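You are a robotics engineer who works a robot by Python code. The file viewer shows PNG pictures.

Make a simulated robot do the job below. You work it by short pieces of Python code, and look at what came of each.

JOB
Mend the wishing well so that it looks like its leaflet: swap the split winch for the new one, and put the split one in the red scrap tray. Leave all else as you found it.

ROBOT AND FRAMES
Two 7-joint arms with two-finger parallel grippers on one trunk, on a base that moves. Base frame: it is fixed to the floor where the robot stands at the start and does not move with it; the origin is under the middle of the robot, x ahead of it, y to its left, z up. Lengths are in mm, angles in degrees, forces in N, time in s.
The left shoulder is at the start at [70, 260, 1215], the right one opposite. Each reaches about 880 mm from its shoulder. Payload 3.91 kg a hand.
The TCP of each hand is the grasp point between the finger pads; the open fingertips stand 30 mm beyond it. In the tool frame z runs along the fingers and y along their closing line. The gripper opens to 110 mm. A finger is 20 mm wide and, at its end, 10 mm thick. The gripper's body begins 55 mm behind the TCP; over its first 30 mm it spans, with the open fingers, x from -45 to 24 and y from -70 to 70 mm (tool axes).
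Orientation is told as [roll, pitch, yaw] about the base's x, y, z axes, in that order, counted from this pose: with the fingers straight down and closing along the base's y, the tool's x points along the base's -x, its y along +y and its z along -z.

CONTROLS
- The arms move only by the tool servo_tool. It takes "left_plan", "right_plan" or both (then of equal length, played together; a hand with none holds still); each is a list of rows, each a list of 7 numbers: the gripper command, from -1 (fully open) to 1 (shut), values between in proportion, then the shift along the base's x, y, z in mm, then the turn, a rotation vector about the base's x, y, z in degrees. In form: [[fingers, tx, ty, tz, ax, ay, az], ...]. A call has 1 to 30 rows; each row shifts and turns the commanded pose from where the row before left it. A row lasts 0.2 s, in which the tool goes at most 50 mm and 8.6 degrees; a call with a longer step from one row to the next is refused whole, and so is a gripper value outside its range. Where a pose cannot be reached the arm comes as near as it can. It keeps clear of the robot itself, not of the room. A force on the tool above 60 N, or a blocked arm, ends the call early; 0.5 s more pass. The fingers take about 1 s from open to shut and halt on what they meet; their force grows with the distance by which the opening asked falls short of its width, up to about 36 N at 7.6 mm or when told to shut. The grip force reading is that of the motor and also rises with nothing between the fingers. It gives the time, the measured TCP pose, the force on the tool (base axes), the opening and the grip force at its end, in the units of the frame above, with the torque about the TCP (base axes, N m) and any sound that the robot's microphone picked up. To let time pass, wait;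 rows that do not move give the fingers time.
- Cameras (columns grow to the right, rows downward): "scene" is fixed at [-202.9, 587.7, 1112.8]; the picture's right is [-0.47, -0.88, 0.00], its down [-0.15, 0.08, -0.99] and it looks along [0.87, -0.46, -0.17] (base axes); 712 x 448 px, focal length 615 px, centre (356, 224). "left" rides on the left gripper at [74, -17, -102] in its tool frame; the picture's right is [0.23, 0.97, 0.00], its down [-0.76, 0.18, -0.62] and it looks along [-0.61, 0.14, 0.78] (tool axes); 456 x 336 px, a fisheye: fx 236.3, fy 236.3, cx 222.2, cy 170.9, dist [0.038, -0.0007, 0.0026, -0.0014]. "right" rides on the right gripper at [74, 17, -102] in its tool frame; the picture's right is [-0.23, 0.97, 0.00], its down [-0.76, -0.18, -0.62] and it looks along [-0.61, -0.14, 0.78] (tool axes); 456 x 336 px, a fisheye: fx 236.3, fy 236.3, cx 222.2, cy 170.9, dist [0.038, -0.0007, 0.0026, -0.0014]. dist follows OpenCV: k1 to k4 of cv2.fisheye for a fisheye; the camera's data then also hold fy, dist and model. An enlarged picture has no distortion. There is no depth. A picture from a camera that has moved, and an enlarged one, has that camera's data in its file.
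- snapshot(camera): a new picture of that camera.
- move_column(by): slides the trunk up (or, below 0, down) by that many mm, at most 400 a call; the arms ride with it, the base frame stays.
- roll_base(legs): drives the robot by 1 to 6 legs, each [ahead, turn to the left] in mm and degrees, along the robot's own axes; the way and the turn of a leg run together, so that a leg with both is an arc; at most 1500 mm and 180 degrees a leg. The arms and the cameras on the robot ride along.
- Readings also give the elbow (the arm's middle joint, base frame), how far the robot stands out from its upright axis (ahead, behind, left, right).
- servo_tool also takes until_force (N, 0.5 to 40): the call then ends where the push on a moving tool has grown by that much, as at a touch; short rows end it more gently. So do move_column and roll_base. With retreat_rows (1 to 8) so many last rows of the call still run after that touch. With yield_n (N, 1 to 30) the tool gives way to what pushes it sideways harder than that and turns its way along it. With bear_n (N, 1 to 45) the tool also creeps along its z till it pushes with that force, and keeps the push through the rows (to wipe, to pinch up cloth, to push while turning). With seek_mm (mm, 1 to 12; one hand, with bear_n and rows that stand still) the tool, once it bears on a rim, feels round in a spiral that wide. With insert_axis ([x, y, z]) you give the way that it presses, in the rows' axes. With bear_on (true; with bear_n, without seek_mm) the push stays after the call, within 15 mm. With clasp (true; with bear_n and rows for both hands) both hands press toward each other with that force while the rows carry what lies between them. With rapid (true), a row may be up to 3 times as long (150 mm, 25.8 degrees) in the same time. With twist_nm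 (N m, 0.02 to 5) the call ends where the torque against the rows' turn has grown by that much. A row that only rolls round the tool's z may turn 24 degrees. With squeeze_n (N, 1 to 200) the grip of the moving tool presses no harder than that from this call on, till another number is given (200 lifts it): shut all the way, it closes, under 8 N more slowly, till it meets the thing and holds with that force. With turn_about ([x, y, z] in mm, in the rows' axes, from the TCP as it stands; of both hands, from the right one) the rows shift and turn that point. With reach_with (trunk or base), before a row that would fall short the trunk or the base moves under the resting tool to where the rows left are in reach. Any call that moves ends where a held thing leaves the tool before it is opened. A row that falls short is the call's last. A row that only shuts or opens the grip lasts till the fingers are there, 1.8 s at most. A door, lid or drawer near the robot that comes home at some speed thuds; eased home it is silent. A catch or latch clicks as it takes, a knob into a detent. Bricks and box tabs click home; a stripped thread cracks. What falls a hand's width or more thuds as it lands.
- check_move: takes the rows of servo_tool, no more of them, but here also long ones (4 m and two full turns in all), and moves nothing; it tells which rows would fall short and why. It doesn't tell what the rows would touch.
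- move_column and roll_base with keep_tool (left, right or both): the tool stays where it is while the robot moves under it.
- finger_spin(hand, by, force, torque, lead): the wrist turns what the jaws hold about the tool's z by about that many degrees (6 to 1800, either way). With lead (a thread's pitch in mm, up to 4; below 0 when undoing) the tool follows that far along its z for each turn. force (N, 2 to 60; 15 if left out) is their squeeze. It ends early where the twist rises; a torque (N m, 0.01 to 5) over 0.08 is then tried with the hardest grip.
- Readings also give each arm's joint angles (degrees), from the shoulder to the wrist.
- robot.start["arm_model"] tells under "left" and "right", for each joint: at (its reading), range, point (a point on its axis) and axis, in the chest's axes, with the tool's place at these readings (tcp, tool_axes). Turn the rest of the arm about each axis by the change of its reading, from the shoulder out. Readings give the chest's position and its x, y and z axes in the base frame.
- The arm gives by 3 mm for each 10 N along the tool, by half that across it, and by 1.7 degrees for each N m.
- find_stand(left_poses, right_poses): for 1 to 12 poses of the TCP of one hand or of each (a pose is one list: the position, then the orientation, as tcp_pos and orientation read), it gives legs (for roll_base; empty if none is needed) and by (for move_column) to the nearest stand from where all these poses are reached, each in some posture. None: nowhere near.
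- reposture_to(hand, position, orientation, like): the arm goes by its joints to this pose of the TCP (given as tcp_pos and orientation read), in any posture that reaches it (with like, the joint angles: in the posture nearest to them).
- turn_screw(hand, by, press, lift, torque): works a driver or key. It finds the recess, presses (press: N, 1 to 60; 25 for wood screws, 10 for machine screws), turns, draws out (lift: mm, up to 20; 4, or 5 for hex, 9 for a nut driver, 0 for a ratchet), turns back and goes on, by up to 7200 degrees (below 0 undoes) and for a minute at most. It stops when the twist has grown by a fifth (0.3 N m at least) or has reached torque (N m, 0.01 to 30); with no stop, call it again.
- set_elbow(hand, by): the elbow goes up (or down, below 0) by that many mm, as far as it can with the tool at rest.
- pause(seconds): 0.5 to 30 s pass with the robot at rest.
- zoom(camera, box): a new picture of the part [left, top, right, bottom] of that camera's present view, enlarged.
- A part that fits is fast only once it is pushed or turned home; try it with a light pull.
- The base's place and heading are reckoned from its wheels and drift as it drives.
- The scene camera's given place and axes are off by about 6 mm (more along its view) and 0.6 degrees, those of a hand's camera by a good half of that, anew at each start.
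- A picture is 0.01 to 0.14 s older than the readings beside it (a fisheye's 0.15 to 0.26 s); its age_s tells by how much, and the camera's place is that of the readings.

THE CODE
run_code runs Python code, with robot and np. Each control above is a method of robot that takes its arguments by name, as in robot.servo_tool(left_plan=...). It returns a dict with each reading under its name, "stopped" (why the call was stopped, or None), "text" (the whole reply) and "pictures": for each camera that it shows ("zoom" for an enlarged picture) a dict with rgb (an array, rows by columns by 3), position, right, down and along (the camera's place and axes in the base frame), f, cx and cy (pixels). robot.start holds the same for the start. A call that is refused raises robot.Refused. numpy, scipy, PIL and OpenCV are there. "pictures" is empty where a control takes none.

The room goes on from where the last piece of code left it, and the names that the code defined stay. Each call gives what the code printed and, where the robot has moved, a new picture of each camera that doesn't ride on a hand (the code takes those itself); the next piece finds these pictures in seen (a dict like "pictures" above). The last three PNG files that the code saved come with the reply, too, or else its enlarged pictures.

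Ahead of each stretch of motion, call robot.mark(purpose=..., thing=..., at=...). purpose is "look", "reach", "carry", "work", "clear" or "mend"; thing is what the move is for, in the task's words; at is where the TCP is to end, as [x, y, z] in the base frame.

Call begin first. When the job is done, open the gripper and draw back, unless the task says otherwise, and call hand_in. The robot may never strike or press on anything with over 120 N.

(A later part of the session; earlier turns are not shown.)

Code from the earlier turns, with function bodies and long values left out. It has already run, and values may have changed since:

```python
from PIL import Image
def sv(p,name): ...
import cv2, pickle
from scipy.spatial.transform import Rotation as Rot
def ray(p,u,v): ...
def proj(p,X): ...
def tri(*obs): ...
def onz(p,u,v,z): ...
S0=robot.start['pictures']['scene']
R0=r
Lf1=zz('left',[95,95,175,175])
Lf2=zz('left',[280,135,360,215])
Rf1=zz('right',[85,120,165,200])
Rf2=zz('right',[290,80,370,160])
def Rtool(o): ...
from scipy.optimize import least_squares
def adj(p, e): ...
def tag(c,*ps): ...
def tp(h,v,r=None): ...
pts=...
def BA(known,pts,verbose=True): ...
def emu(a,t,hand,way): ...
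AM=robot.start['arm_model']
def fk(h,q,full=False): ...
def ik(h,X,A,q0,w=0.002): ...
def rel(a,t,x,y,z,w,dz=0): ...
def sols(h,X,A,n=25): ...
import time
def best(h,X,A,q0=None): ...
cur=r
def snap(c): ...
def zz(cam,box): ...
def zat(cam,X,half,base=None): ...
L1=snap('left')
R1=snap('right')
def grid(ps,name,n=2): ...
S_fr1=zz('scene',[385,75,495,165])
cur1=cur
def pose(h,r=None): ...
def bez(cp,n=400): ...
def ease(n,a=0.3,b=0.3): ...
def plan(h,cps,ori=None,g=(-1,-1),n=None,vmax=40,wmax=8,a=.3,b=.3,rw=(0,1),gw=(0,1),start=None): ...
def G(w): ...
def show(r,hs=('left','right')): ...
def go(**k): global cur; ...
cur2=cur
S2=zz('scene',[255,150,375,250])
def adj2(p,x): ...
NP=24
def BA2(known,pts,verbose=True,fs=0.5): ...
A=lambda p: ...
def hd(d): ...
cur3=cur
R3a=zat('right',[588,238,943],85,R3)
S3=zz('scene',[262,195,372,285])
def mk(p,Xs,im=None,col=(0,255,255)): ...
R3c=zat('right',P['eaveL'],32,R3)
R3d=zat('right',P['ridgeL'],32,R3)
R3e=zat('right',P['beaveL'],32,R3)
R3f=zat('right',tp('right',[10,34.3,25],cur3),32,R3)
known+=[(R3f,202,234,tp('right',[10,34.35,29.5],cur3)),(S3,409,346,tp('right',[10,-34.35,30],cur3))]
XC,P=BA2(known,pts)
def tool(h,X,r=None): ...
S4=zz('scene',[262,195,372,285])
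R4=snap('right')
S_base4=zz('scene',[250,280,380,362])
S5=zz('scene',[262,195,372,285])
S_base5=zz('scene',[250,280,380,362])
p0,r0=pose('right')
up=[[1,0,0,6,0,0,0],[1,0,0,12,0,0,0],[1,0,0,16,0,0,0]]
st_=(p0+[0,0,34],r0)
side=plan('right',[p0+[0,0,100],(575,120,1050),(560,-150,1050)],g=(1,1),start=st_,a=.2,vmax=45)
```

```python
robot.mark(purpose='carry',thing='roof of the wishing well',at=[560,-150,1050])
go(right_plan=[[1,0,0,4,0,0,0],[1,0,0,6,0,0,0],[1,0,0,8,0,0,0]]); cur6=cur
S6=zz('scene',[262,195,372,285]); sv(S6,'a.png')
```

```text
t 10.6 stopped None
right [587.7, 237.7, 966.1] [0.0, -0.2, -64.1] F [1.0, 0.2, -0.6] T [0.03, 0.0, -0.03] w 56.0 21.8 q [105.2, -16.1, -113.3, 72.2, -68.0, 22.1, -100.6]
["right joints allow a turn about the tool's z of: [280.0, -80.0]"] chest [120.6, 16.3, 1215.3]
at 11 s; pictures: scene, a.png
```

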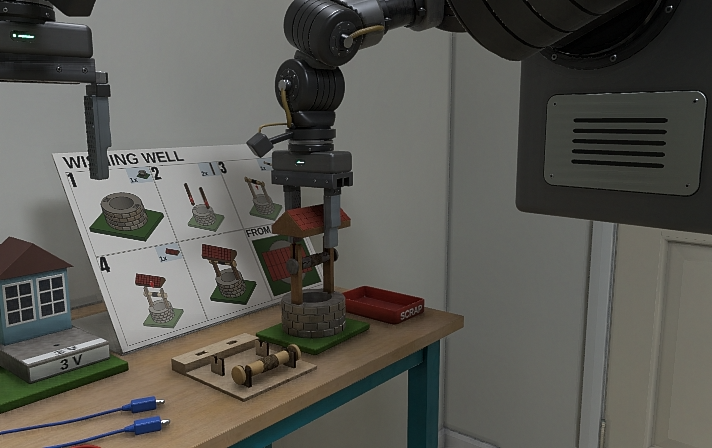

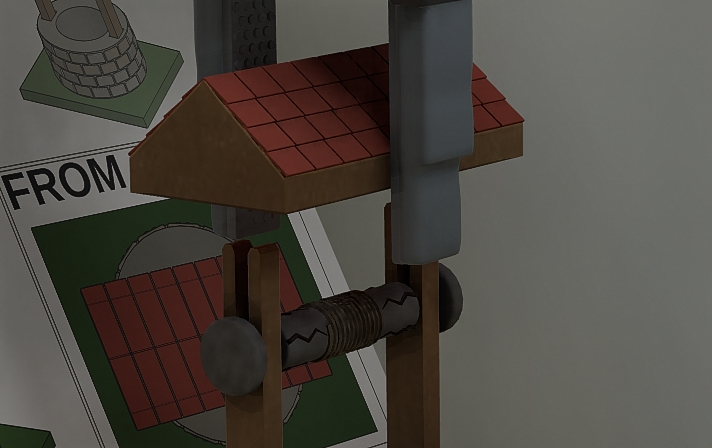

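```python
p0,r0=pose('right')
side=plan('right',[p0+[0,0,90],(575,120,1050),(560,-150,1050)],g=(1,1),a=.2,vmax=45)
side_rows=side
go(right_plan=side); cur7=cur
S7=zz('scene',[262,225,362,288]); sv(S7,'a.png')
Cp=np.array(cur['chest position']); Cax=np.array(cur['chest axes']).T
def toch(X,ori): return Cax.T@(np.array(X)-Cp), Cax.T@Rtool(ori)
qc=np.array(cur['left_joint angles'])
for tgt in ([500,370,1075],[560,285,1050]):
    q,e,m=best('left',*toch(tgt,[0,0,-64])); print(tgt,q.round(0),e,m)
    for s in np.linspace(0,1,9):
        x,a,pp=fk('left',qc+(q-qc)*s,True); print((Cax@x+Cp).round(0),(Cax@a)[:,2].round(2),(Cax@pp[3]+Cp).round(0))
print(tri((A(S0),52,154),(A(L1),0,275)), onz(A(S0),52,154,1050))
```

```text
t 13.7 stopped None
right [558.6, -149.7, 1049.4] [0.0, -0.2, -64.1] F [0.6, 0.2, 0.3] T [0.02, -0.01, 0.01] w 56.0 22.0 q [126.9, 43.4, -116.3, 140.0, -70.3, 16.9, -96.8]
["right joints allow a turn about the tool's z of: [270.0, -70.0]"] chest [121.2, 16.4, 1215.0]
[500, 370, 1075] [ 131.   31. -125.  120.  -63.   24.   94.] 2.263557119086852e-05 21.424124826810676
[ 390.  589. 1089.] [-0. -0. -1.] [ 154.  606. 1416.]
[ 339.  619. 1070.] [ 0.12 -0.13 -0.98] [  67.  629. 1369.]
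[ 329.  601. 1025.] [ 0.23 -0.3  -0.93] [  27.  646. 1294.]
[361. 546. 988.] [ 0.28 -0.48 -0.83] [  43.  658. 1218.]
[411. 472. 977.] [ 0.24 -0.62 -0.75] [ 105.  662. 1171.]
[454. 397. 989.] [ 0.12 -0.66 -0.74] [ 192.  655. 1172.]
[ 477.  345. 1009.] [ 0.   -0.57 -0.82] [ 273.  632. 1224.]
[ 490.  334. 1033.] [-0.04 -0.34 -0.94] [ 324.  588. 1315.]
[ 500.  370. 1075.] [ 0.  0. -1.] [ 329.  524. 1422.]
[560, 285, 1050] [ 124.   16. -122.  109.  -59.   24.  100.] 1.0329526214279203e-05 24.674666378447824
[ 390.  589. 1089.] [-0. -0. -1.] [ 154.  606. 1416.]
[ 343.  620. 1061.] [ 0.14 -0.16 -0.98] [  66.  634. 1358.]
[ 342.  599. 1008.] [ 0.26 -0.35 -0.9 ] [  33.  652. 1270.]
[387. 535. 967.] [ 0.31 -0.55 -0.78] [  62.  660. 1186.]
[449. 445. 957.] [ 0.24 -0.69 -0.68] [ 141.  656. 1137.]
[497. 352. 973.] [ 0.09 -0.74 -0.67] [ 244.  636. 1141.]
[522. 281. 994.] [-0.05 -0.64 -0.77] [ 337.  595. 1201.]
[ 537.  256. 1014.] [-0.09 -0.38 -0.92] [ 395.  532. 1298.]
[ 560.  285. 1050.] [ 0.  0. -1.] [ 402.  447. 1408.]
(array([ 381.6,  546.1, 1129.7]), [50.8, 50.8]) [1060.1  545.1 1050. ]
at 14 s; pictures: scene, a.png
```

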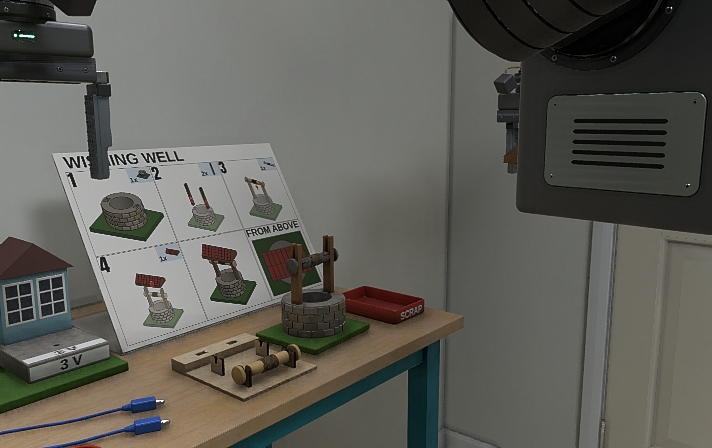

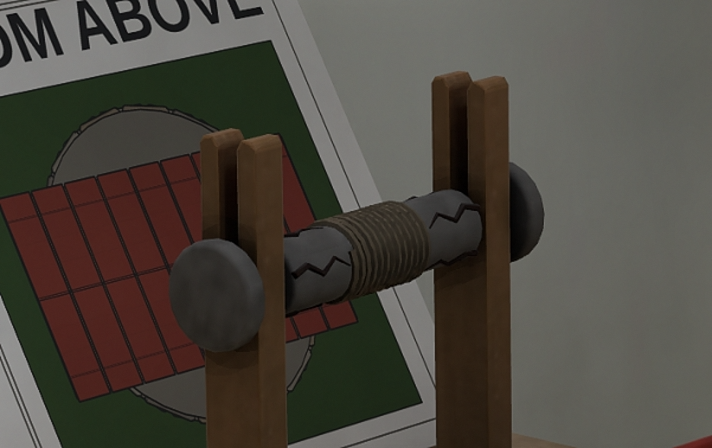

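```python
def ikj3(h,X,Am,j3,q0):
    rg=np.array(AM[h]['range'])
    def r(q):
        x,a=fk(h,q); return np.r_[x-X,Rot.from_matrix(a@Am.T).as_rotvec()*300,(q[2]-j3)*.2]
    s=least_squares(r,q0,bounds=(rg[:,0],rg[:,1]),max_nfev=60); return s.x,np.linalg.norm(s.fun[:6])
for tgt in ([500,370,1075],[500,370,1020],[500,370,980],[540,310,1020]):
  for j3 in (-105,-120,-135):
    q,e=ikj3('left',*toch(tgt,[0,0,-64]),j3,np.array([120,25,j3,115,-60,20,95.]))
    path=np.array([Cax@fk('left',qc+(q-qc)*s)[0]+Cp for s in np.linspace(0,1,21)])
    print(tgt,q.round(0),round(e,1),'min z',path[:,2].min().round(0),'sink',(tgt[2]-path[:,2].min()).round(0))
```

```text
[500, 370, 1075] [ 118.   35. -105.  119.  -80.   21.   93.] 0.0 min z 979.0 sink 96.0
[500, 370, 1075] [ 128.   32. -120.  120.  -67.   23.   94.] 0.0 min z 977.0 sink 98.0
[500, 370, 1075] [ 136.   27. -135.  120.  -53.   25.   96.] 0.0 min z 975.0 sink 100.0
[500, 370, 1020] [ 110.   36. -105.  120.  -79.   13.   93.] 0.0 min z 949.0 sink 71.0
[500, 370, 1020] [ 120.   33. -120.  121.  -66.   15.   95.] 0.0 min z 949.0 sink 71.0
[500, 370, 1020] [ 128.   27. -135.  121.  -52.   17.   96.] 0.0 min z 948.0 sink 72.0
[500, 370, 980] [ 104.   36. -105.  119.  -79.    7.   93.] 0.0 min z 925.0 sink 55.0
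[500, 370, 980] [ 114.   33. -120.  120.  -66.    9.   94.] 0.0 min z 925.0 sink 55.0
[500, 370, 980] [ 122.   27. -135.  121.  -52.   11.   96.] 0.0 min z 925.0 sink 55.0
[540, 310, 1020] [ 110.   25. -105.  112.  -77.   14.   97.] 0.0 min z 940.0 sink 80.0
[540, 310, 1020] [ 119.   21. -120.  113.  -63.   17.   99.] 0.0 min z 944.0 sink 76.0
[540, 310, 1020] [ 127.   16. -135.  114.  -46.   20.  102.] 0.0 min z 947.0 sink 73.0
at 14 s; pictures: none, as the robot has not moved
```

```python
robot.mark(purpose='reach',thing='split winch',at=[500,370,1070])
try:
    cur=robot.reposture_to(hand='left',position=[500,370,1070],orientation=[0,0,-64],like=[127,32,-120,120,-66,22,94]); show(cur)
except robot.Refused as e: print('refused',e)
cur8=cur
L8=snap('left'); Image.fromarray(L8['rgb']).resize((912,672),Image.LANCZOS).save('a.png')
```

```text
t 19.3 stopped None
left [500.6, 369.0, 1069.8] [-0.1, -0.1, -63.9] F [-1.1, -0.1, 0.6] T [0.0, -0.03, 0.04] w 109.8 0.1 q [127.2, 32.2, -120.6, 119.8, -66.7, 22.4, 94.1]
right [558.5, -149.2, 1051.4] [0.0, -0.2, -64.0] F [0.1, 0.2, -0.6] T [-0.01, -0.02, -0.01] w 56.0 22.2 q [127.0, 43.4, -116.3, 139.9, -70.4, 17.1, -96.9]
[] chest [121.2, 16.5, 1214.8]
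at 19 s; pictures: scene, a.png
```

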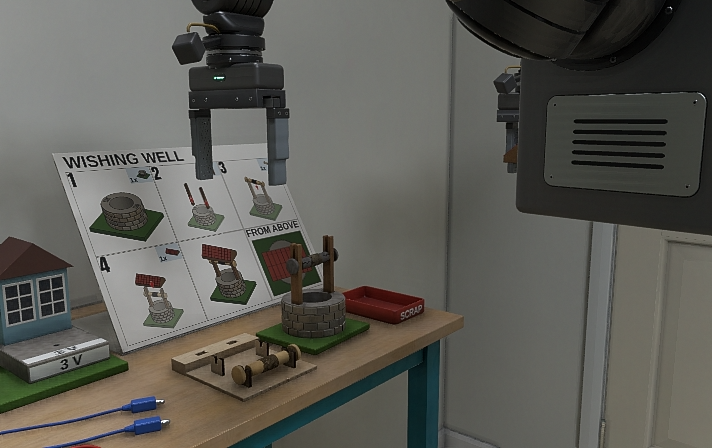

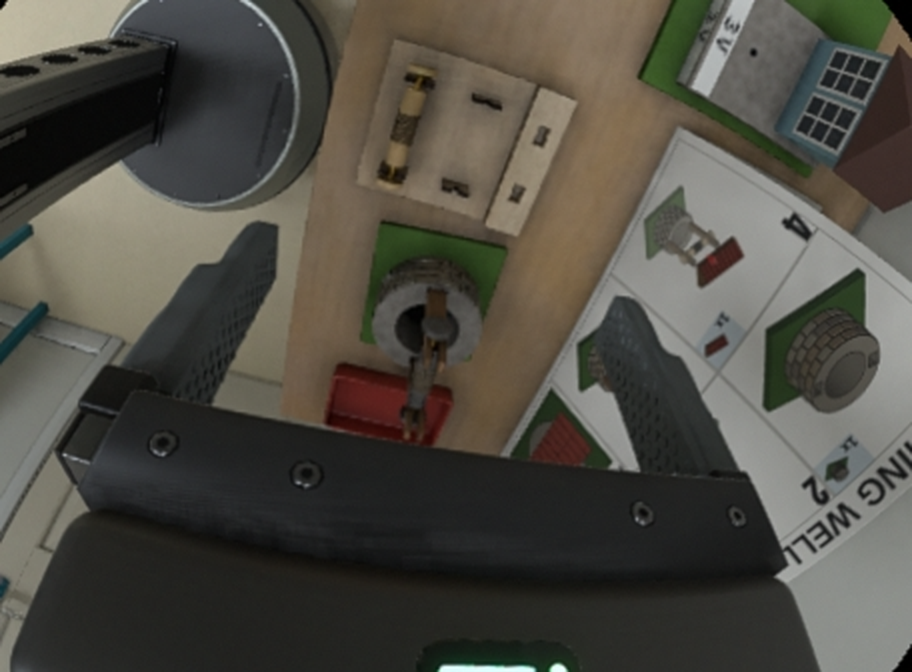

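```python
L8a=zat('left',[474,351,820],36,L8); L8b=zat('left',[588,238,920],45,L8); L8c=zat('left',[520,370,810],62,L8)
S8=zz('scene',[175,90,305,195])
rows=plan('left',[(570,265,1050),(588,237.7,1015),(588,237.7,980)],ori=[0,0,-64],g=(-1,G(50)))
print(len(rows),robot.check_move(left_plan=rows)['text'])
robot.mark(purpose='reach',thing='split winch',at=[588,237.7,980])
go(left_plan=rows); cur9=cur
L9=snap('left'); L9a=zat('left',[588,238,925],75,L9); S9=zz('scene',[262,205,372,285])
grid([L8a,L8b,L8c,L9a],'a.png'); grid([S8,S9],'b.png',1)
```

```text
7 every row is in reach
t 21.2 stopped None
left [587.6, 238.6, 981.5] [0.3, 0.1, -63.8] F [-0.4, -0.8, 0.3] T [0.02, 0.0, -0.04] w 50.3 0.1 q [112.4, 8.5, -119.3, 100.8, -61.1, 16.8, 101.2]
["left joints allow a turn about the tool's z of: [280.0, -70.0]"] chest [121.1, 16.6, 1213.8]
at 21 s; pictures: scene, a.png, b.png
```

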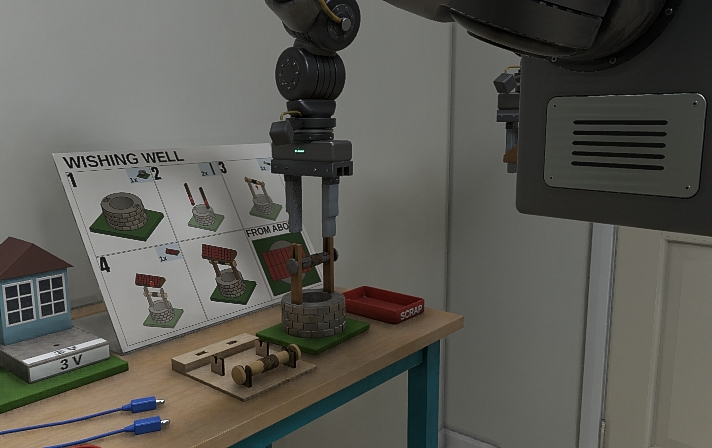

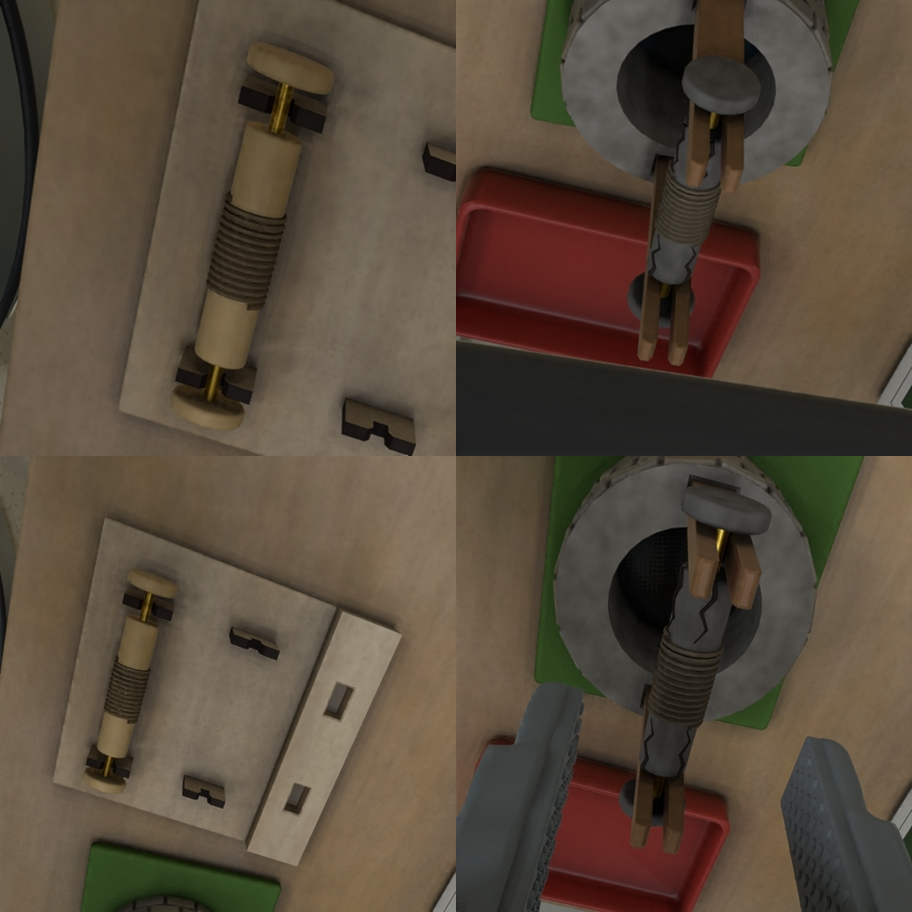

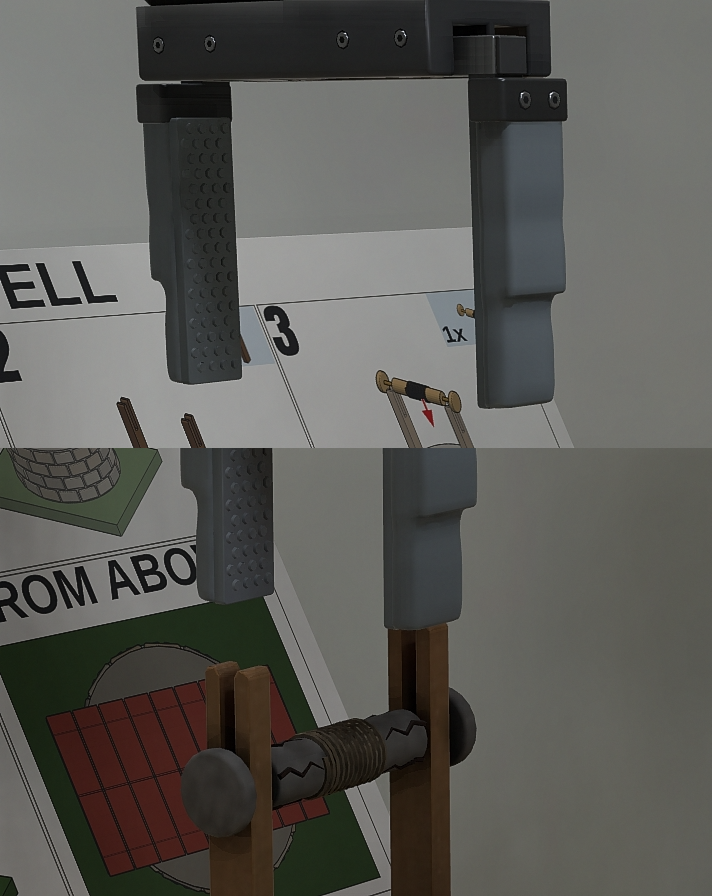

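```python
U=np.array([np.cos(np.radians(26)),np.sin(np.radians(26)),0]); V=np.array([-U[1],U[0],0]); Z=np.array([0,0,1.])
C0=np.array([588,237.7,0])
L9b=zat('left',C0+35*V+928*Z,33,L9); L9c=zat('left',C0-35*V+930*Z,28,L9)
L9d=zat('left',tp('left',[0,25,30]),28,L9); L9e=zat('left',tp('left',[0,-25,30]),28,L9)
grid([L9b,L9c,L9e,L9d],'a.png')
S9a=zz('scene',[282,228,342,283]); Image.fromarray(S9a['rgb']).resize((1424,896),Image.BICUBIC).save('b.png'); print(S9a['f'],L9b['f'],L9c['f'])
```

```text
Traceback (most recent call last):
  File "code28", line 4, in <module>
    L9d=zat('left',tp('left',[0,25,30]),28,L9); L9e=zat('left',tp('left',[0,-25,30]),28,L9)
  File "code15", line 8, in zat
    return zz(cam,[max(0,u-hx),max(0,v-half),min(W_,u+hx),min(H,v+half)])
  File "code15", line 4, in zz
    p=robot.zoom(camera=cam,box=[float(b) for b in box])['pictures']['zoom']; p['cam']=cam; p['post']=True; return p
      ~~~~~~~~~~^^^^^^^^^^^^^^^^^^^^^^^^^^^^^^^^^^^^^^^^
Refused: -196.3639319027255 is not a number from 0 to 336
at 21 s; pictures: 121_zoom.png, 122_zoom.png
```

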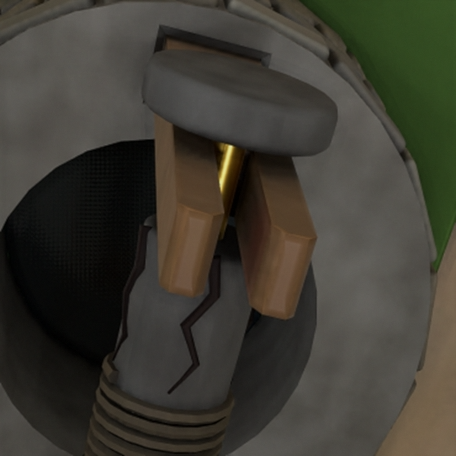

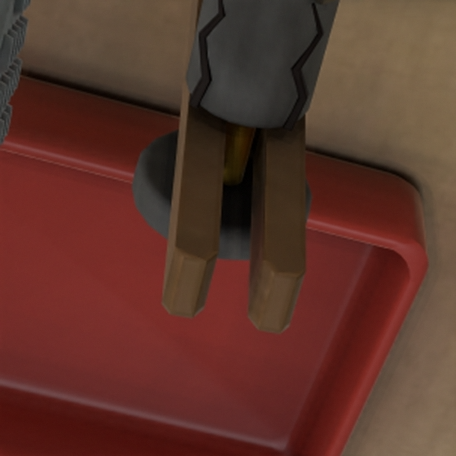

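```python
L9d=zat('left',tp('left',[0,25,30],cur9),28,L9); L9e=zat('left',tp('left',[0,-25,30],cur9),28,L9)
w=cur9['left_gripper_width']/2+.5
Xs=[tp('left',[x,y,30],cur9) for x in (10,-10) for y in (w,-w)]
grid([mk(L9e,Xs),mk(L9d,Xs)],'a.png')
S9a=zz('scene',[282,228,342,283]); Image.fromarray(mk(S9a,Xs)).resize((1424,896),Image.BICUBIC).save('b.png'); print(S9a['f'],L9b['f'],L9c['f'])
```

```text
5013.0 1394.6 1701.1
at 21 s; pictures: a.png, b.png
```

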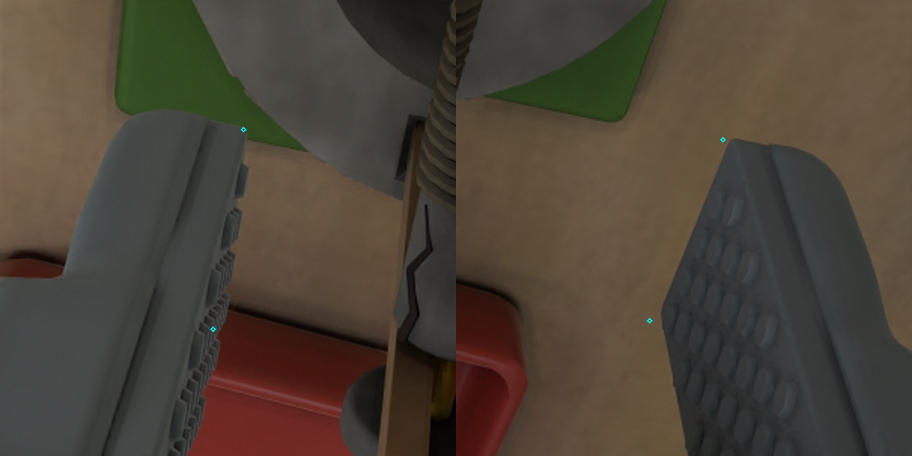

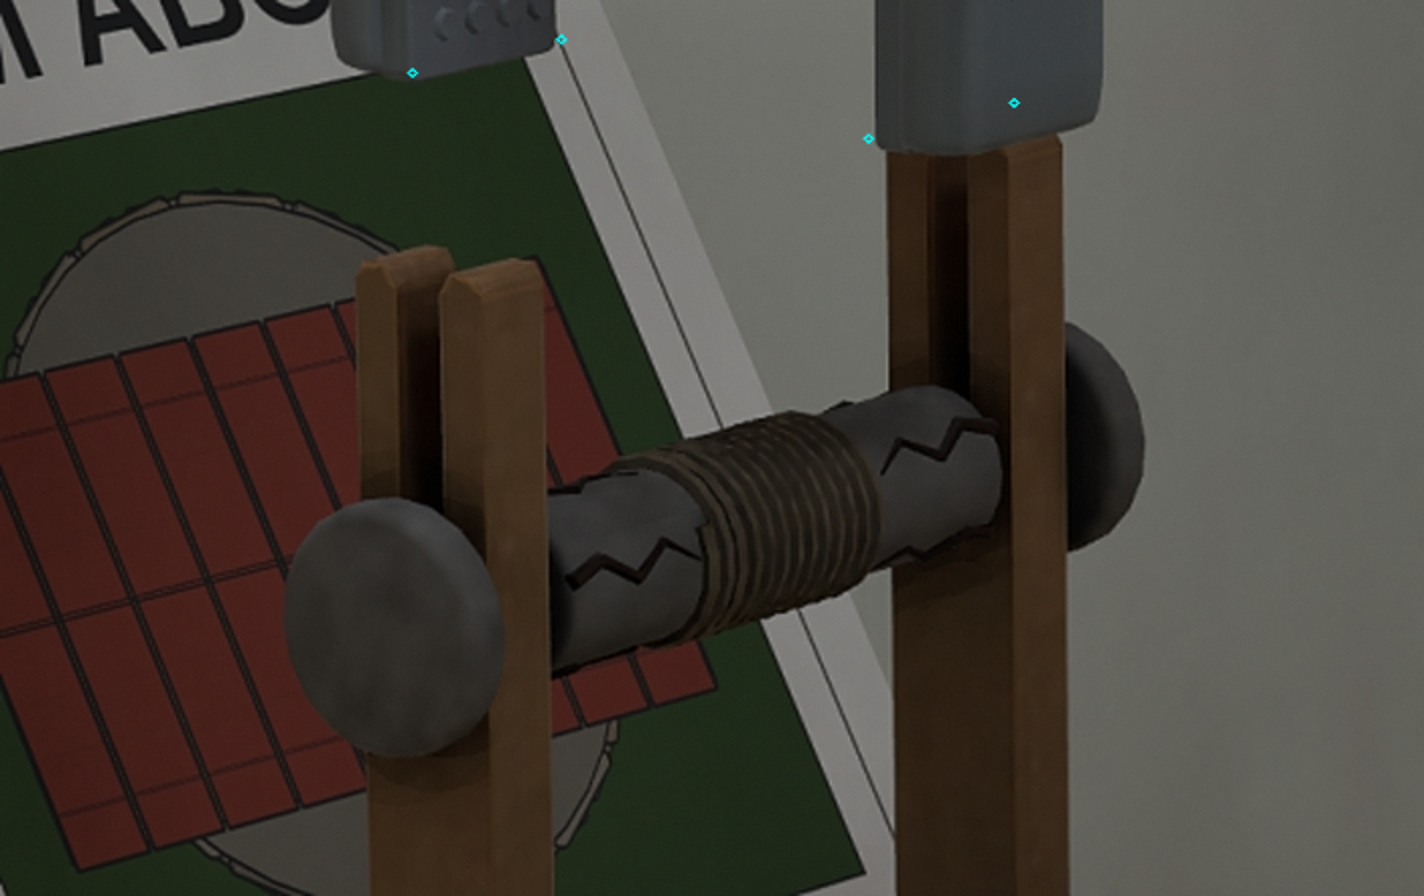

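```python
Yo=0.9
# fingertip sightings: (picture,u,v,hand,reading,tool point)
def ft(p,u,v,h,r,x,s,z=30): return (p,u,v,h,r,np.array([x,s*(r[h+'_gripper_width']/2+Yo),z]))
st0=robot.start
FT=[ft(Lf1,269,128,'left',st0,10,-1),ft(Lf1,269,262,'left',st0,-10,-1),ft(Lf2,143,89,'left',st0,10,1),ft(Lf2,85,199,'left',st0,-10,1),
ft(Rf1,264,110,'right',st0,10,-1),ft(Rf1,333,231,'right',st0,-10,-1),ft(Rf2,96,141,'right',st0,10,1),ft(Rf2,96,281,'right',st0,-10,1),
ft(S_fr1,235,419,'right',cur1,10,1),ft(S_fr1,524,397,'right',cur1,10,-1),ft(S_fr1,460,393,'right',cur1,-10,-1),
ft(S2,191,272,'right',cur2,10,1),ft(S2,229,266,'right',cur2,-10,1),ft(S2,464,305,'right',cur2,10,-1),
ft(R3f,202,232,'right',cur3,10,1),ft(S3,409,347,'right',cur3,10,-1),
ft(S8,184,384,'left',cur8,10,1),ft(S8,241,379,'left',cur8,-10,1),ft(S8,478,408,'left',cur8,10,-1),
ft(S9a,203,40,'left',cur9,10,1),ft(S9a,278,24,'left',cur9,-10,1),ft(S9a,438,76,'left',cur9,10,-1),
ft(L9e,247,127,'left',cur9,10,-1),ft(L9d,275,136,'left',cur9,10,1),ft(L9d,204,315,'left',cur9,-10,1)]
pts['nf']=[(S9a,248,134),(L9b,188,252),(L8b,241,174)]
pts['nb']=[(S9a,204.5,127.5),(L9b,286,276),(L8b,274,182)]
pts['ff']=[(S9a,514,70.5),(L9c,185,288),(L8b,190,352),(S7,489,80)]
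pts['fb']=[(S7,451,75),(L9c,272,303),(L8b,222,357)]
pts['oldL']=[(S9a,193.5,316),(L9b,243,80)]
pts['rack1']+=[(L8c,105,62)]; pts['rack2']+=[(L8c,54,325),(L8a,120,410)]; pts['blk']+=[(L8c,402,177)]
pts['sock1']+=[(L8c,339,245)]; pts['sock2']+=[(L8c,297,342)]
def gkey(p): return (p['cam'],tuple(np.round(p['position'],1)))
def BA3(FT,pts,verbose=True,fs=0.5,x0=None):
    names=list(pts); X0=np.array([tri(*[(A(p),u,v) for p,u,v in pts[n]])[0] for n in names])
    allp={id(o[0]):o[0] for o in FT}; allp.update({id(o[0]):o[0] for n in names for o in pts[n]})
    def rkey(h,r): return (h,tuple(r[h+'_tcp_pos']))
    groups=[]; pg={}
    for k,p in allp.items():
        if p['cam']!='scene':
            g=gkey(p); 
            if g not in groups: groups.append(g)
            pg[k]=groups.index(g)
    fg=[]
    for p,u,v,h,r,t in FT:
        X=tp(h,[74,-17 if h=='left' else 17,-102],r)
        m=[i for i,g in enumerate(groups) if g[0]==h and np.linalg.norm(np.array(g[1])-X)<3]
        if not m: groups.append((h,tuple(X))); m=[len(groups)-1]
        fg.append(m[0])
    NG=len(groups)*6
    sig=np.r_[[5,5,8,.5,.5,.5],[2.5,2.5,6,.3,.3,.3]*2,[4,4,.4],[fs]*3,[.5,.5,.5,.1,.1,.1]*len(groups)]
    def camq(k,x):
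        q=adj2(allp[k],x)
        if k in pg:
            e=x[NP+6*pg[k]:NP+6*pg[k]+6]; Rm=Rot.from_rotvec(e[3:],degrees=True).as_matrix()
            q['position']=q['position']+e[:3]
            for a in ('right','down','along'): q[a]=Rm@q[a]
        return q
    FX=[tp(h,t,r) for p,u,v,h,r,t in FT]
    def res(x,raw=False):
        Q={k:camq(k,x) for k in allp}; Pn=x[NP+NG:].reshape(-1,3); out=list(x[:NP+NG]/sig); rr=[]
        for (p,u,v,h,r,t),X,g in zip(FT,FX,fg):
            if p['cam']=='scene': q=Q[id(p)]; X=X+x[NP+6*g:NP+6*g+3]
            else: q=adj2(p,x)
            d=np.linalg.norm(X-q['position']); e=(proj(q,X)-[u,v])*d/p['f']; out+=list(e/0.35); rr.append((p['cam'][0],e.round(1).tolist()))
        for n,X in zip(names,Pn):
            es=[]
            for p,u,v in pts[n]:
                q=Q[id(p)]; d=np.linalg.norm(X-q['position']); s=np.hypot(1.2,0.25*p['f']/d); e=proj(q,X)-[u,v]
                out+=list(e/s); es.append((e*d/p['f']).round(1).tolist())
            if raw: print(n,X.round(1),es)
        if raw: print(rr)
        return np.array(out)
    s=least_squares(res,np.r_[XC,np.zeros(NG),X0.ravel()],loss='soft_l1',max_nfev=25); x=s.x
    if verbose:
        print(x[:18].reshape(3,6).round(2),x[18:NP].round(2),'cost',s.cost); res(x,True)
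    GO={g:x[NP+6*i:NP+6*i+6] for i,g in enumerate(groups)}
    for g,e in GO.items(): print(g[0],np.round(g[1]),e.round(2))
    return x[:NP],dict(zip(names,x[NP+NG:].reshape(-1,3))),GO
t0=time.time(); XC,P,GO=BA3(FT,pts); print(time.time()-t0)
N=(P['nf']+P['nb'])/2; F=(P['ff']+P['fb'])/2
print('posts',N.round(2),F.round(2),'mid',((N+F)/2).round(2),'heading',hd(N-F),np.linalg.norm(N-F))
for k,X in (('N',N),('F',F),('disc',P['oldL'])): print(k,tool('left',X,cur9).round(2))
```

```text
[[-4.61 -2.11  4.98 -0.14  0.16  0.37]
 [-0.99 -4.29  0.09  0.08 -0.07 -0.23]
 [ 2.44  0.95 11.04 -0.53  0.14  0.24]] [ 1.14 -1.55  0.01  0.03  0.11 -0.19] cost 57.11523670059938
rack1 [429.9 396.  805.5] [[-0.4, 0.0], [0.2, 0.1], [-0.5, 0.0], [-0.2, -0.6], [-2.5, 0.4], [-0.3, -0.1]]
rack2 [473.9 286.1 804.7] [[-0.0, 0.6], [-0.1, 0.5], [0.3, 0.1], [0.6, 0.4], [-0.6, -0.5], [-0.2, 0.2], [0.1, -0.1]]
table [554.2  -8.9 798.5] [[-0.4, -0.9], [0.5, -1.3], [-0.6, 3.5]]
green1 [510.4 271.4 810.1] [[0.4, 0.1], [-1.8, -0.2], [-0.1, 0.7], [0.1, -0.3], [-0.0, -0.1]]
green2 [565.6 157.4 811.7] [[0.0, 0.2], [-1.6, 0.2], [1.0, 1.9], [0.2, 0.1]]
eaveL [537.8 273.6 944. ] [[0.6, -0.1], [-0.8, 2.6], [-0.1, -0.3], [0.2, -0.2], [-0.0, -0.1]]
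eaveR [586.4 177.  943.3] [[0.0, 0.0], [-0.1, 0.1], [0.1, 0.1]]
ridgeL [563.5 286.4 968.5] [[-1.1, -0.0], [0.9, -0.8], [-0.1, 0.1], [-0.0, 0.1]]
ridgeR [610.2 190.2 968.1] [[-0.2, 0.0], [-0.1, -0.9], [-0.0, 0.2]]
sock1 [557.4 409.8 817.1] [[-0.0, 0.0], [0.3, -0.1], [-0.0, -0.1], [-0.2, 0.4], [-0.3, 0.1]]
sock2 [575.2 364.  817.2] [[0.1, 0.0], [0.1, 0.1], [0.0, 0.2], [-0.1, -0.1]]
blk [558.6 447.5 817.1] [[0.1, -0.0], [0.4, -0.2], [0.5, -0.2], [0.1, 0.3]]
discL [459.2 393.4 821.1] [[0.1, -0.1], [-0.1, -0.1], [0.7, 0.2]]
beaveL [589.1 298.6 944. ] [[0.1, -0.2], [-0.2, -0.0], [0.3, -0.2], [0.2, 0.0]]
ebotL [539.6 274.  933.9] [[-0.1, -0.1], [-0.1, -0.2]]
ebotR [586.3 177.6 933.5] [[0.1, 0.1], [0.2, 0.2]]
bebotL [588.2 298.6 934. ] [[-0.0, -0.1], [0.2, -0.1], [-0.0, 0.1]]
oldL [565.9 279.4 912.8] [[-0.4, 0.0], [-0.2, 0.1]]
nf [566.6 268.4 942.6] [[-0.3, 0.2], [-0.0, -0.0], [-0.4, 0.5]]
nb [575.2 272.5 942.7] [[-0.2, 0.0], [-0.3, -0.0], [0.3, 0.2]]
ff [598.6 203.3 942.1] [[-0.5, -0.3], [-0.0, 0.1], [0.1, -0.2], [0.5, 0.3]]
fb [606.8 208.2 942.7] [[0.4, -0.2], [0.2, -0.0], [-0.1, -0.2]]
[('l', [0.3, -0.8]), ('l', [0.1, -0.2]), ('l', [1.0, -0.2]), ('l', [0.3, 0.1]), ('r', [-0.1, -0.1]), ('r', [0.1, 0.2]), ('r', [-0.2, 0.1]), ('r', [-0.5, 0.1]), ('s', [0.1, 0.2]), ('s', [0.1, -0.2]), ('s', [-0.2, 0.1]), ('s', [-1.0, 0.4]), ('s', [0.2, -0.1]), ('s', [-0.1, -0.1]), ('r', [0.4, -1.2]), ('s', [-0.4, -0.1]), ('s', [1.2, 0.2]), ('s', [0.4, -0.1]), ('s', [-0.4, -0.2]), ('s', [0.3, 0.1]), ('s', [0.2, -0.1]), ('s', [-0.1, -0.3]), ('l', [-0.3, 0.0]), ('l', [0.0, 0.1]), ('l', [-0.2, 0.3])]
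left [ 341.  460. 1191.] [-0.14 -0.02  0.   -0.    0.05 -0.04]
right [ 239.   68. 1199.] [ 0.16  0.    0.16 -0.   -0.13  0.01]
right [ 571.  311. 1044.] [ 0.18 -0.25 -0.02  0.05 -0.02 -0.02]
left [ 539.  297. 1084.] [-0.25 -0.14 -0.45 -0.19  0.05  0.  ]
right [ 332.  146. 1199.] [ 0.28  0.39  0.15  0.02 -0.05  0.06]
left [ 324.  551. 1192.] [ 0.23  0.05 -0.12  0.01 -0.01  0.04]
left [ 452.  429. 1172.] [-0.02  0.31  0.01 -0.11  0.04 -0.05]
right [ 570.  313. 1113.] [-0.87 -0.31  0.16  0.08  0.01 -0.04]
18.677069425582886
posts [570.93 270.45 942.61] [602.71 205.72 942.39] mid [586.82 238.08 942.5 ] heading 26.151212619342502 72.11736019173516
N [35.87 -1.1  38.95]
F [-36.24  -1.16  39.05]
disc [46.07 -1.85 68.73]
at 21 s; pictures: none, as the robot has not moved
```

```python
def AG(p):
    q=adj2(p,XC); e=GO.get(gkey(p))
    if e is not None:
        Rm=Rot.from_rotvec(e[3:],degrees=True).as_matrix(); q['position']=q['position']+e[:3]
        for a in ('right','down','along'): q[a]=Rm@q[a]
    return q
WM=[(7.5,29.5),(7.5,-29.5),(11,41.5),(11,46),(11,-41.5),(11,-46)]
def winch_over(p,c,hdg,pitch=0,scale=1,model=None,cam=None):
    q=cam or AG(p); im=cv2.resize(p['rgb'],None,fx=scale,fy=scale,interpolation=cv2.INTER_CUBIC)
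    h=np.radians(hdg); ax=np.array([-np.sin(h),np.cos(h),np.tan(np.radians(pitch))]); ax/=np.linalg.norm(ax); e1=np.array([np.cos(h),np.sin(h),0]); e2=np.cross(e1,ax)
    for r_,s in (model or WM):
        for t in np.linspace(0,2*np.pi,48,endpoint=False):
            u,v=(proj(q,c+s*ax+r_*(np.cos(t)*e1+np.sin(t)*e2))+.5)*scale-.5; cv2.circle(im,(int(u*16),int(v*16)),12,(0,255,255),-1,cv2.LINE_AA,4)
    for s in np.linspace(-46,46,47):
        u,v=(proj(q,c+s*ax)+.5)*scale-.5; cv2.circle(im,(int(u*16),int(v*16)),12,(255,0,255),-1,cv2.LINE_AA,4)
    return im
cw=np.array([586.8,238.1,912.8])-0.4*U
grid([winch_over(L9b,cw,26.15,scale=1.5),winch_over(L9c,cw,26.15,scale=1.5)],'a.png')
Image.fromarray(winch_over(S9a,cw,26.15,scale=2)).save('b.png')
```

```text
at 21 s; pictures: a.png, b.png
```

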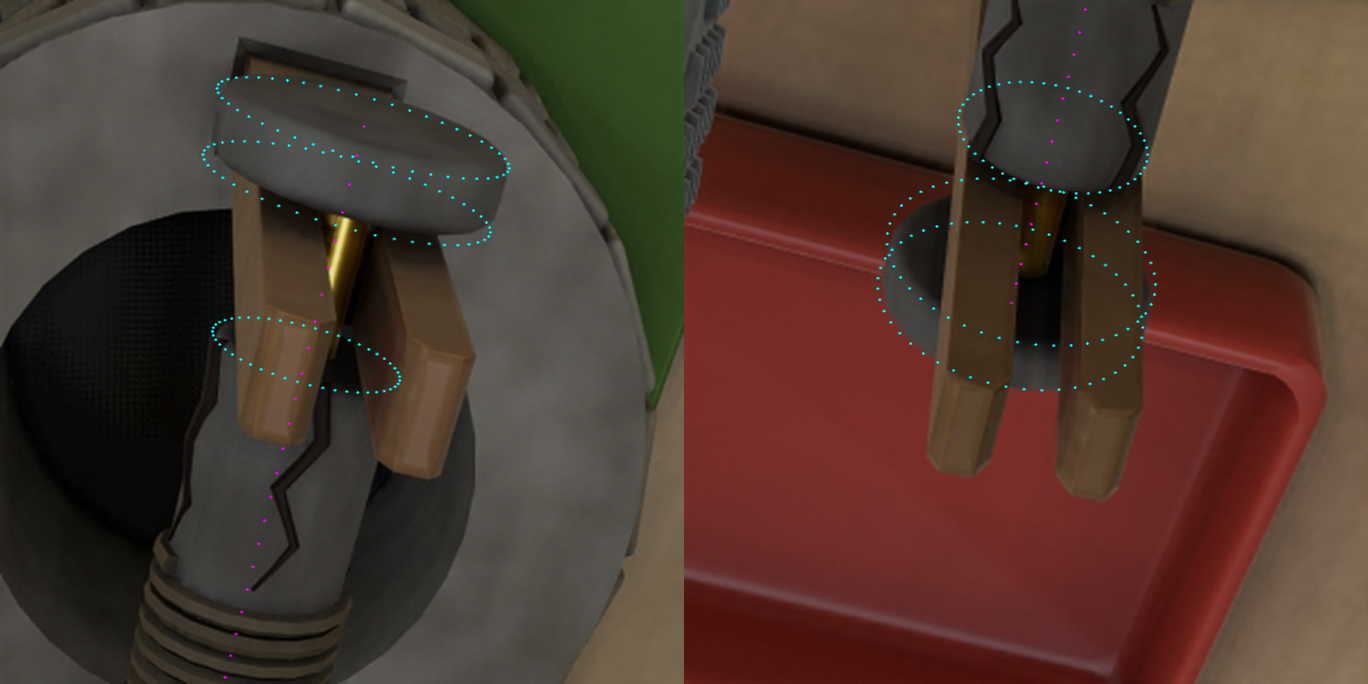

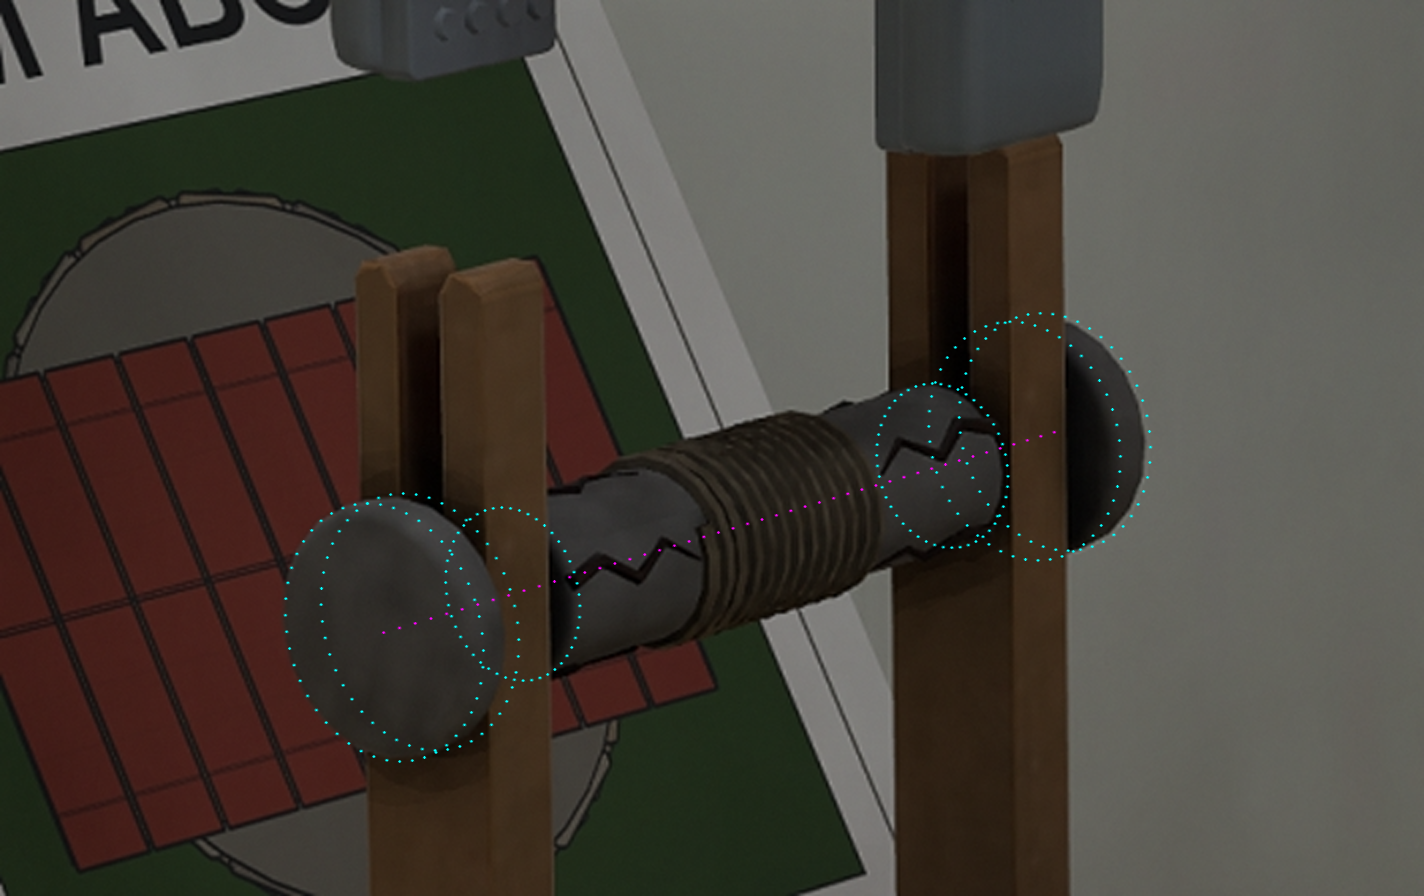

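```python
CW=np.array([586.8,238.1,912.8])
p9=np.array(cur9['left_tcp_pos'])+GO[gkey(L9b)][:3]
tg=CW+[0,0,21]
robot.mark(purpose='reach',thing='split winch',at=tg.tolist())
rows=plan('left',[(tg[0],tg[1],960),tg],g=(G(50),G(28)),vmax=14,start=(p9,pose('left')[1]))
rows.append([1,0,0,0,0,0,0])
go(left_plan=rows,squeeze_n=14); cur10=cur
L10=snap('left'); L10a=zat('left',CW,100,L10); L10b=zat('left',CW+37*V+10*Z,50,L10); S10=zz('scene',[282,228,342,283])
grid([L10a,L10b],'a.png'); Image.fromarray(winch_over(S10,CW,26.15,scale=2)).save('b.png')
```

```text
t 23.7 stopped None
left [587.0, 238.3, 932.5] [0.1, 0.2, -63.9] F [-0.1, 0.6, 0.5] T [0.0, -0.02, 0.02] w 13.8 12.1 q [106.6, 7.7, -121.0, 99.0, -59.6, 12.0, 100.2]
["left joints allow a turn about the tool's z of: [280.0, -80.0]"] chest [121.1, 16.2, 1213.8]
at 24 s; pictures: scene, a.png, b.png
```

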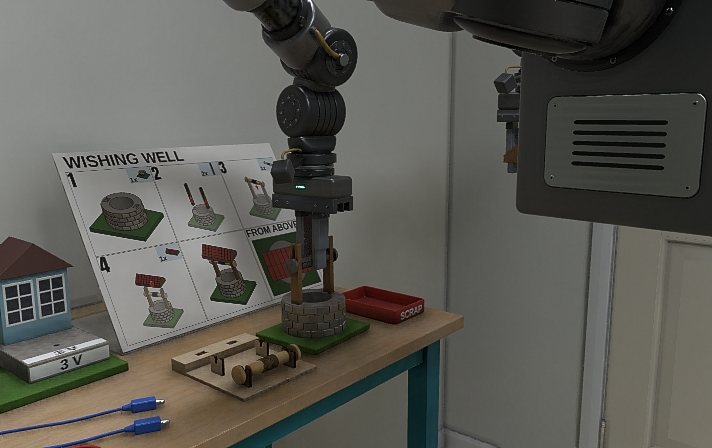

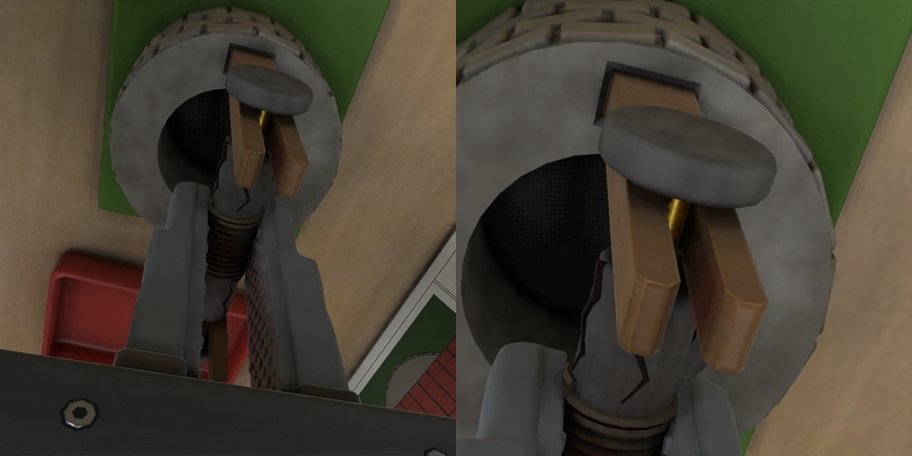

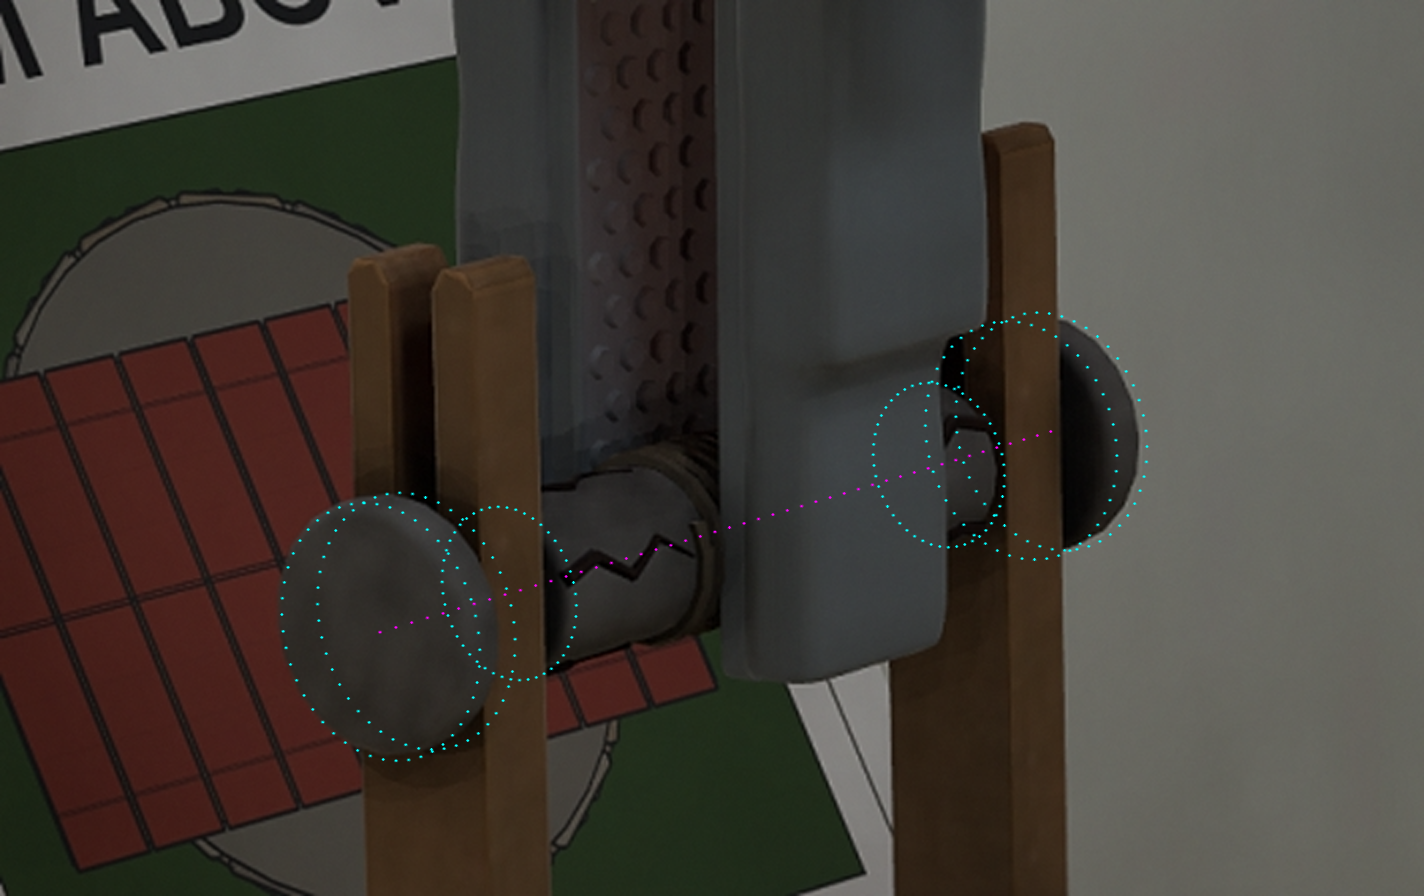

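```python
robot.mark(purpose='work',thing='split winch',at=[586.3,237.9,948])
d=-0.6*U
go(left_plan=[[1,d[0],d[1],2,0,0,0],[1,0,0,4,0,0,0],[1,0,0,4.5,0,0,0],[1,0,0,4.5,0,0,0]],until_force=6); cur11=cur
S11=zz('scene',[282,228,342,283]); L11=snap('left'); L11b=zat('left',CW+37*V+15*Z,50,L11)
grid([S10,S11],'a.png'); sv(L11b,'b.png')
```

```text
t 24.9 stopped None
left [586.0, 237.8, 948.6] [0.1, 0.2, -63.9] F [-0.6, 0.4, -0.6] T [0.03, 0.01, -0.04] w 13.7 12.1 q [108.6, 7.9, -120.8, 99.9, -59.7, 13.5, 100.8]
["left joints allow a turn about the tool's z of: [280.0, -70.0]"] chest [121.5, 15.1, 1215.3]
at 25 s; pictures: scene, a.png, b.png
```

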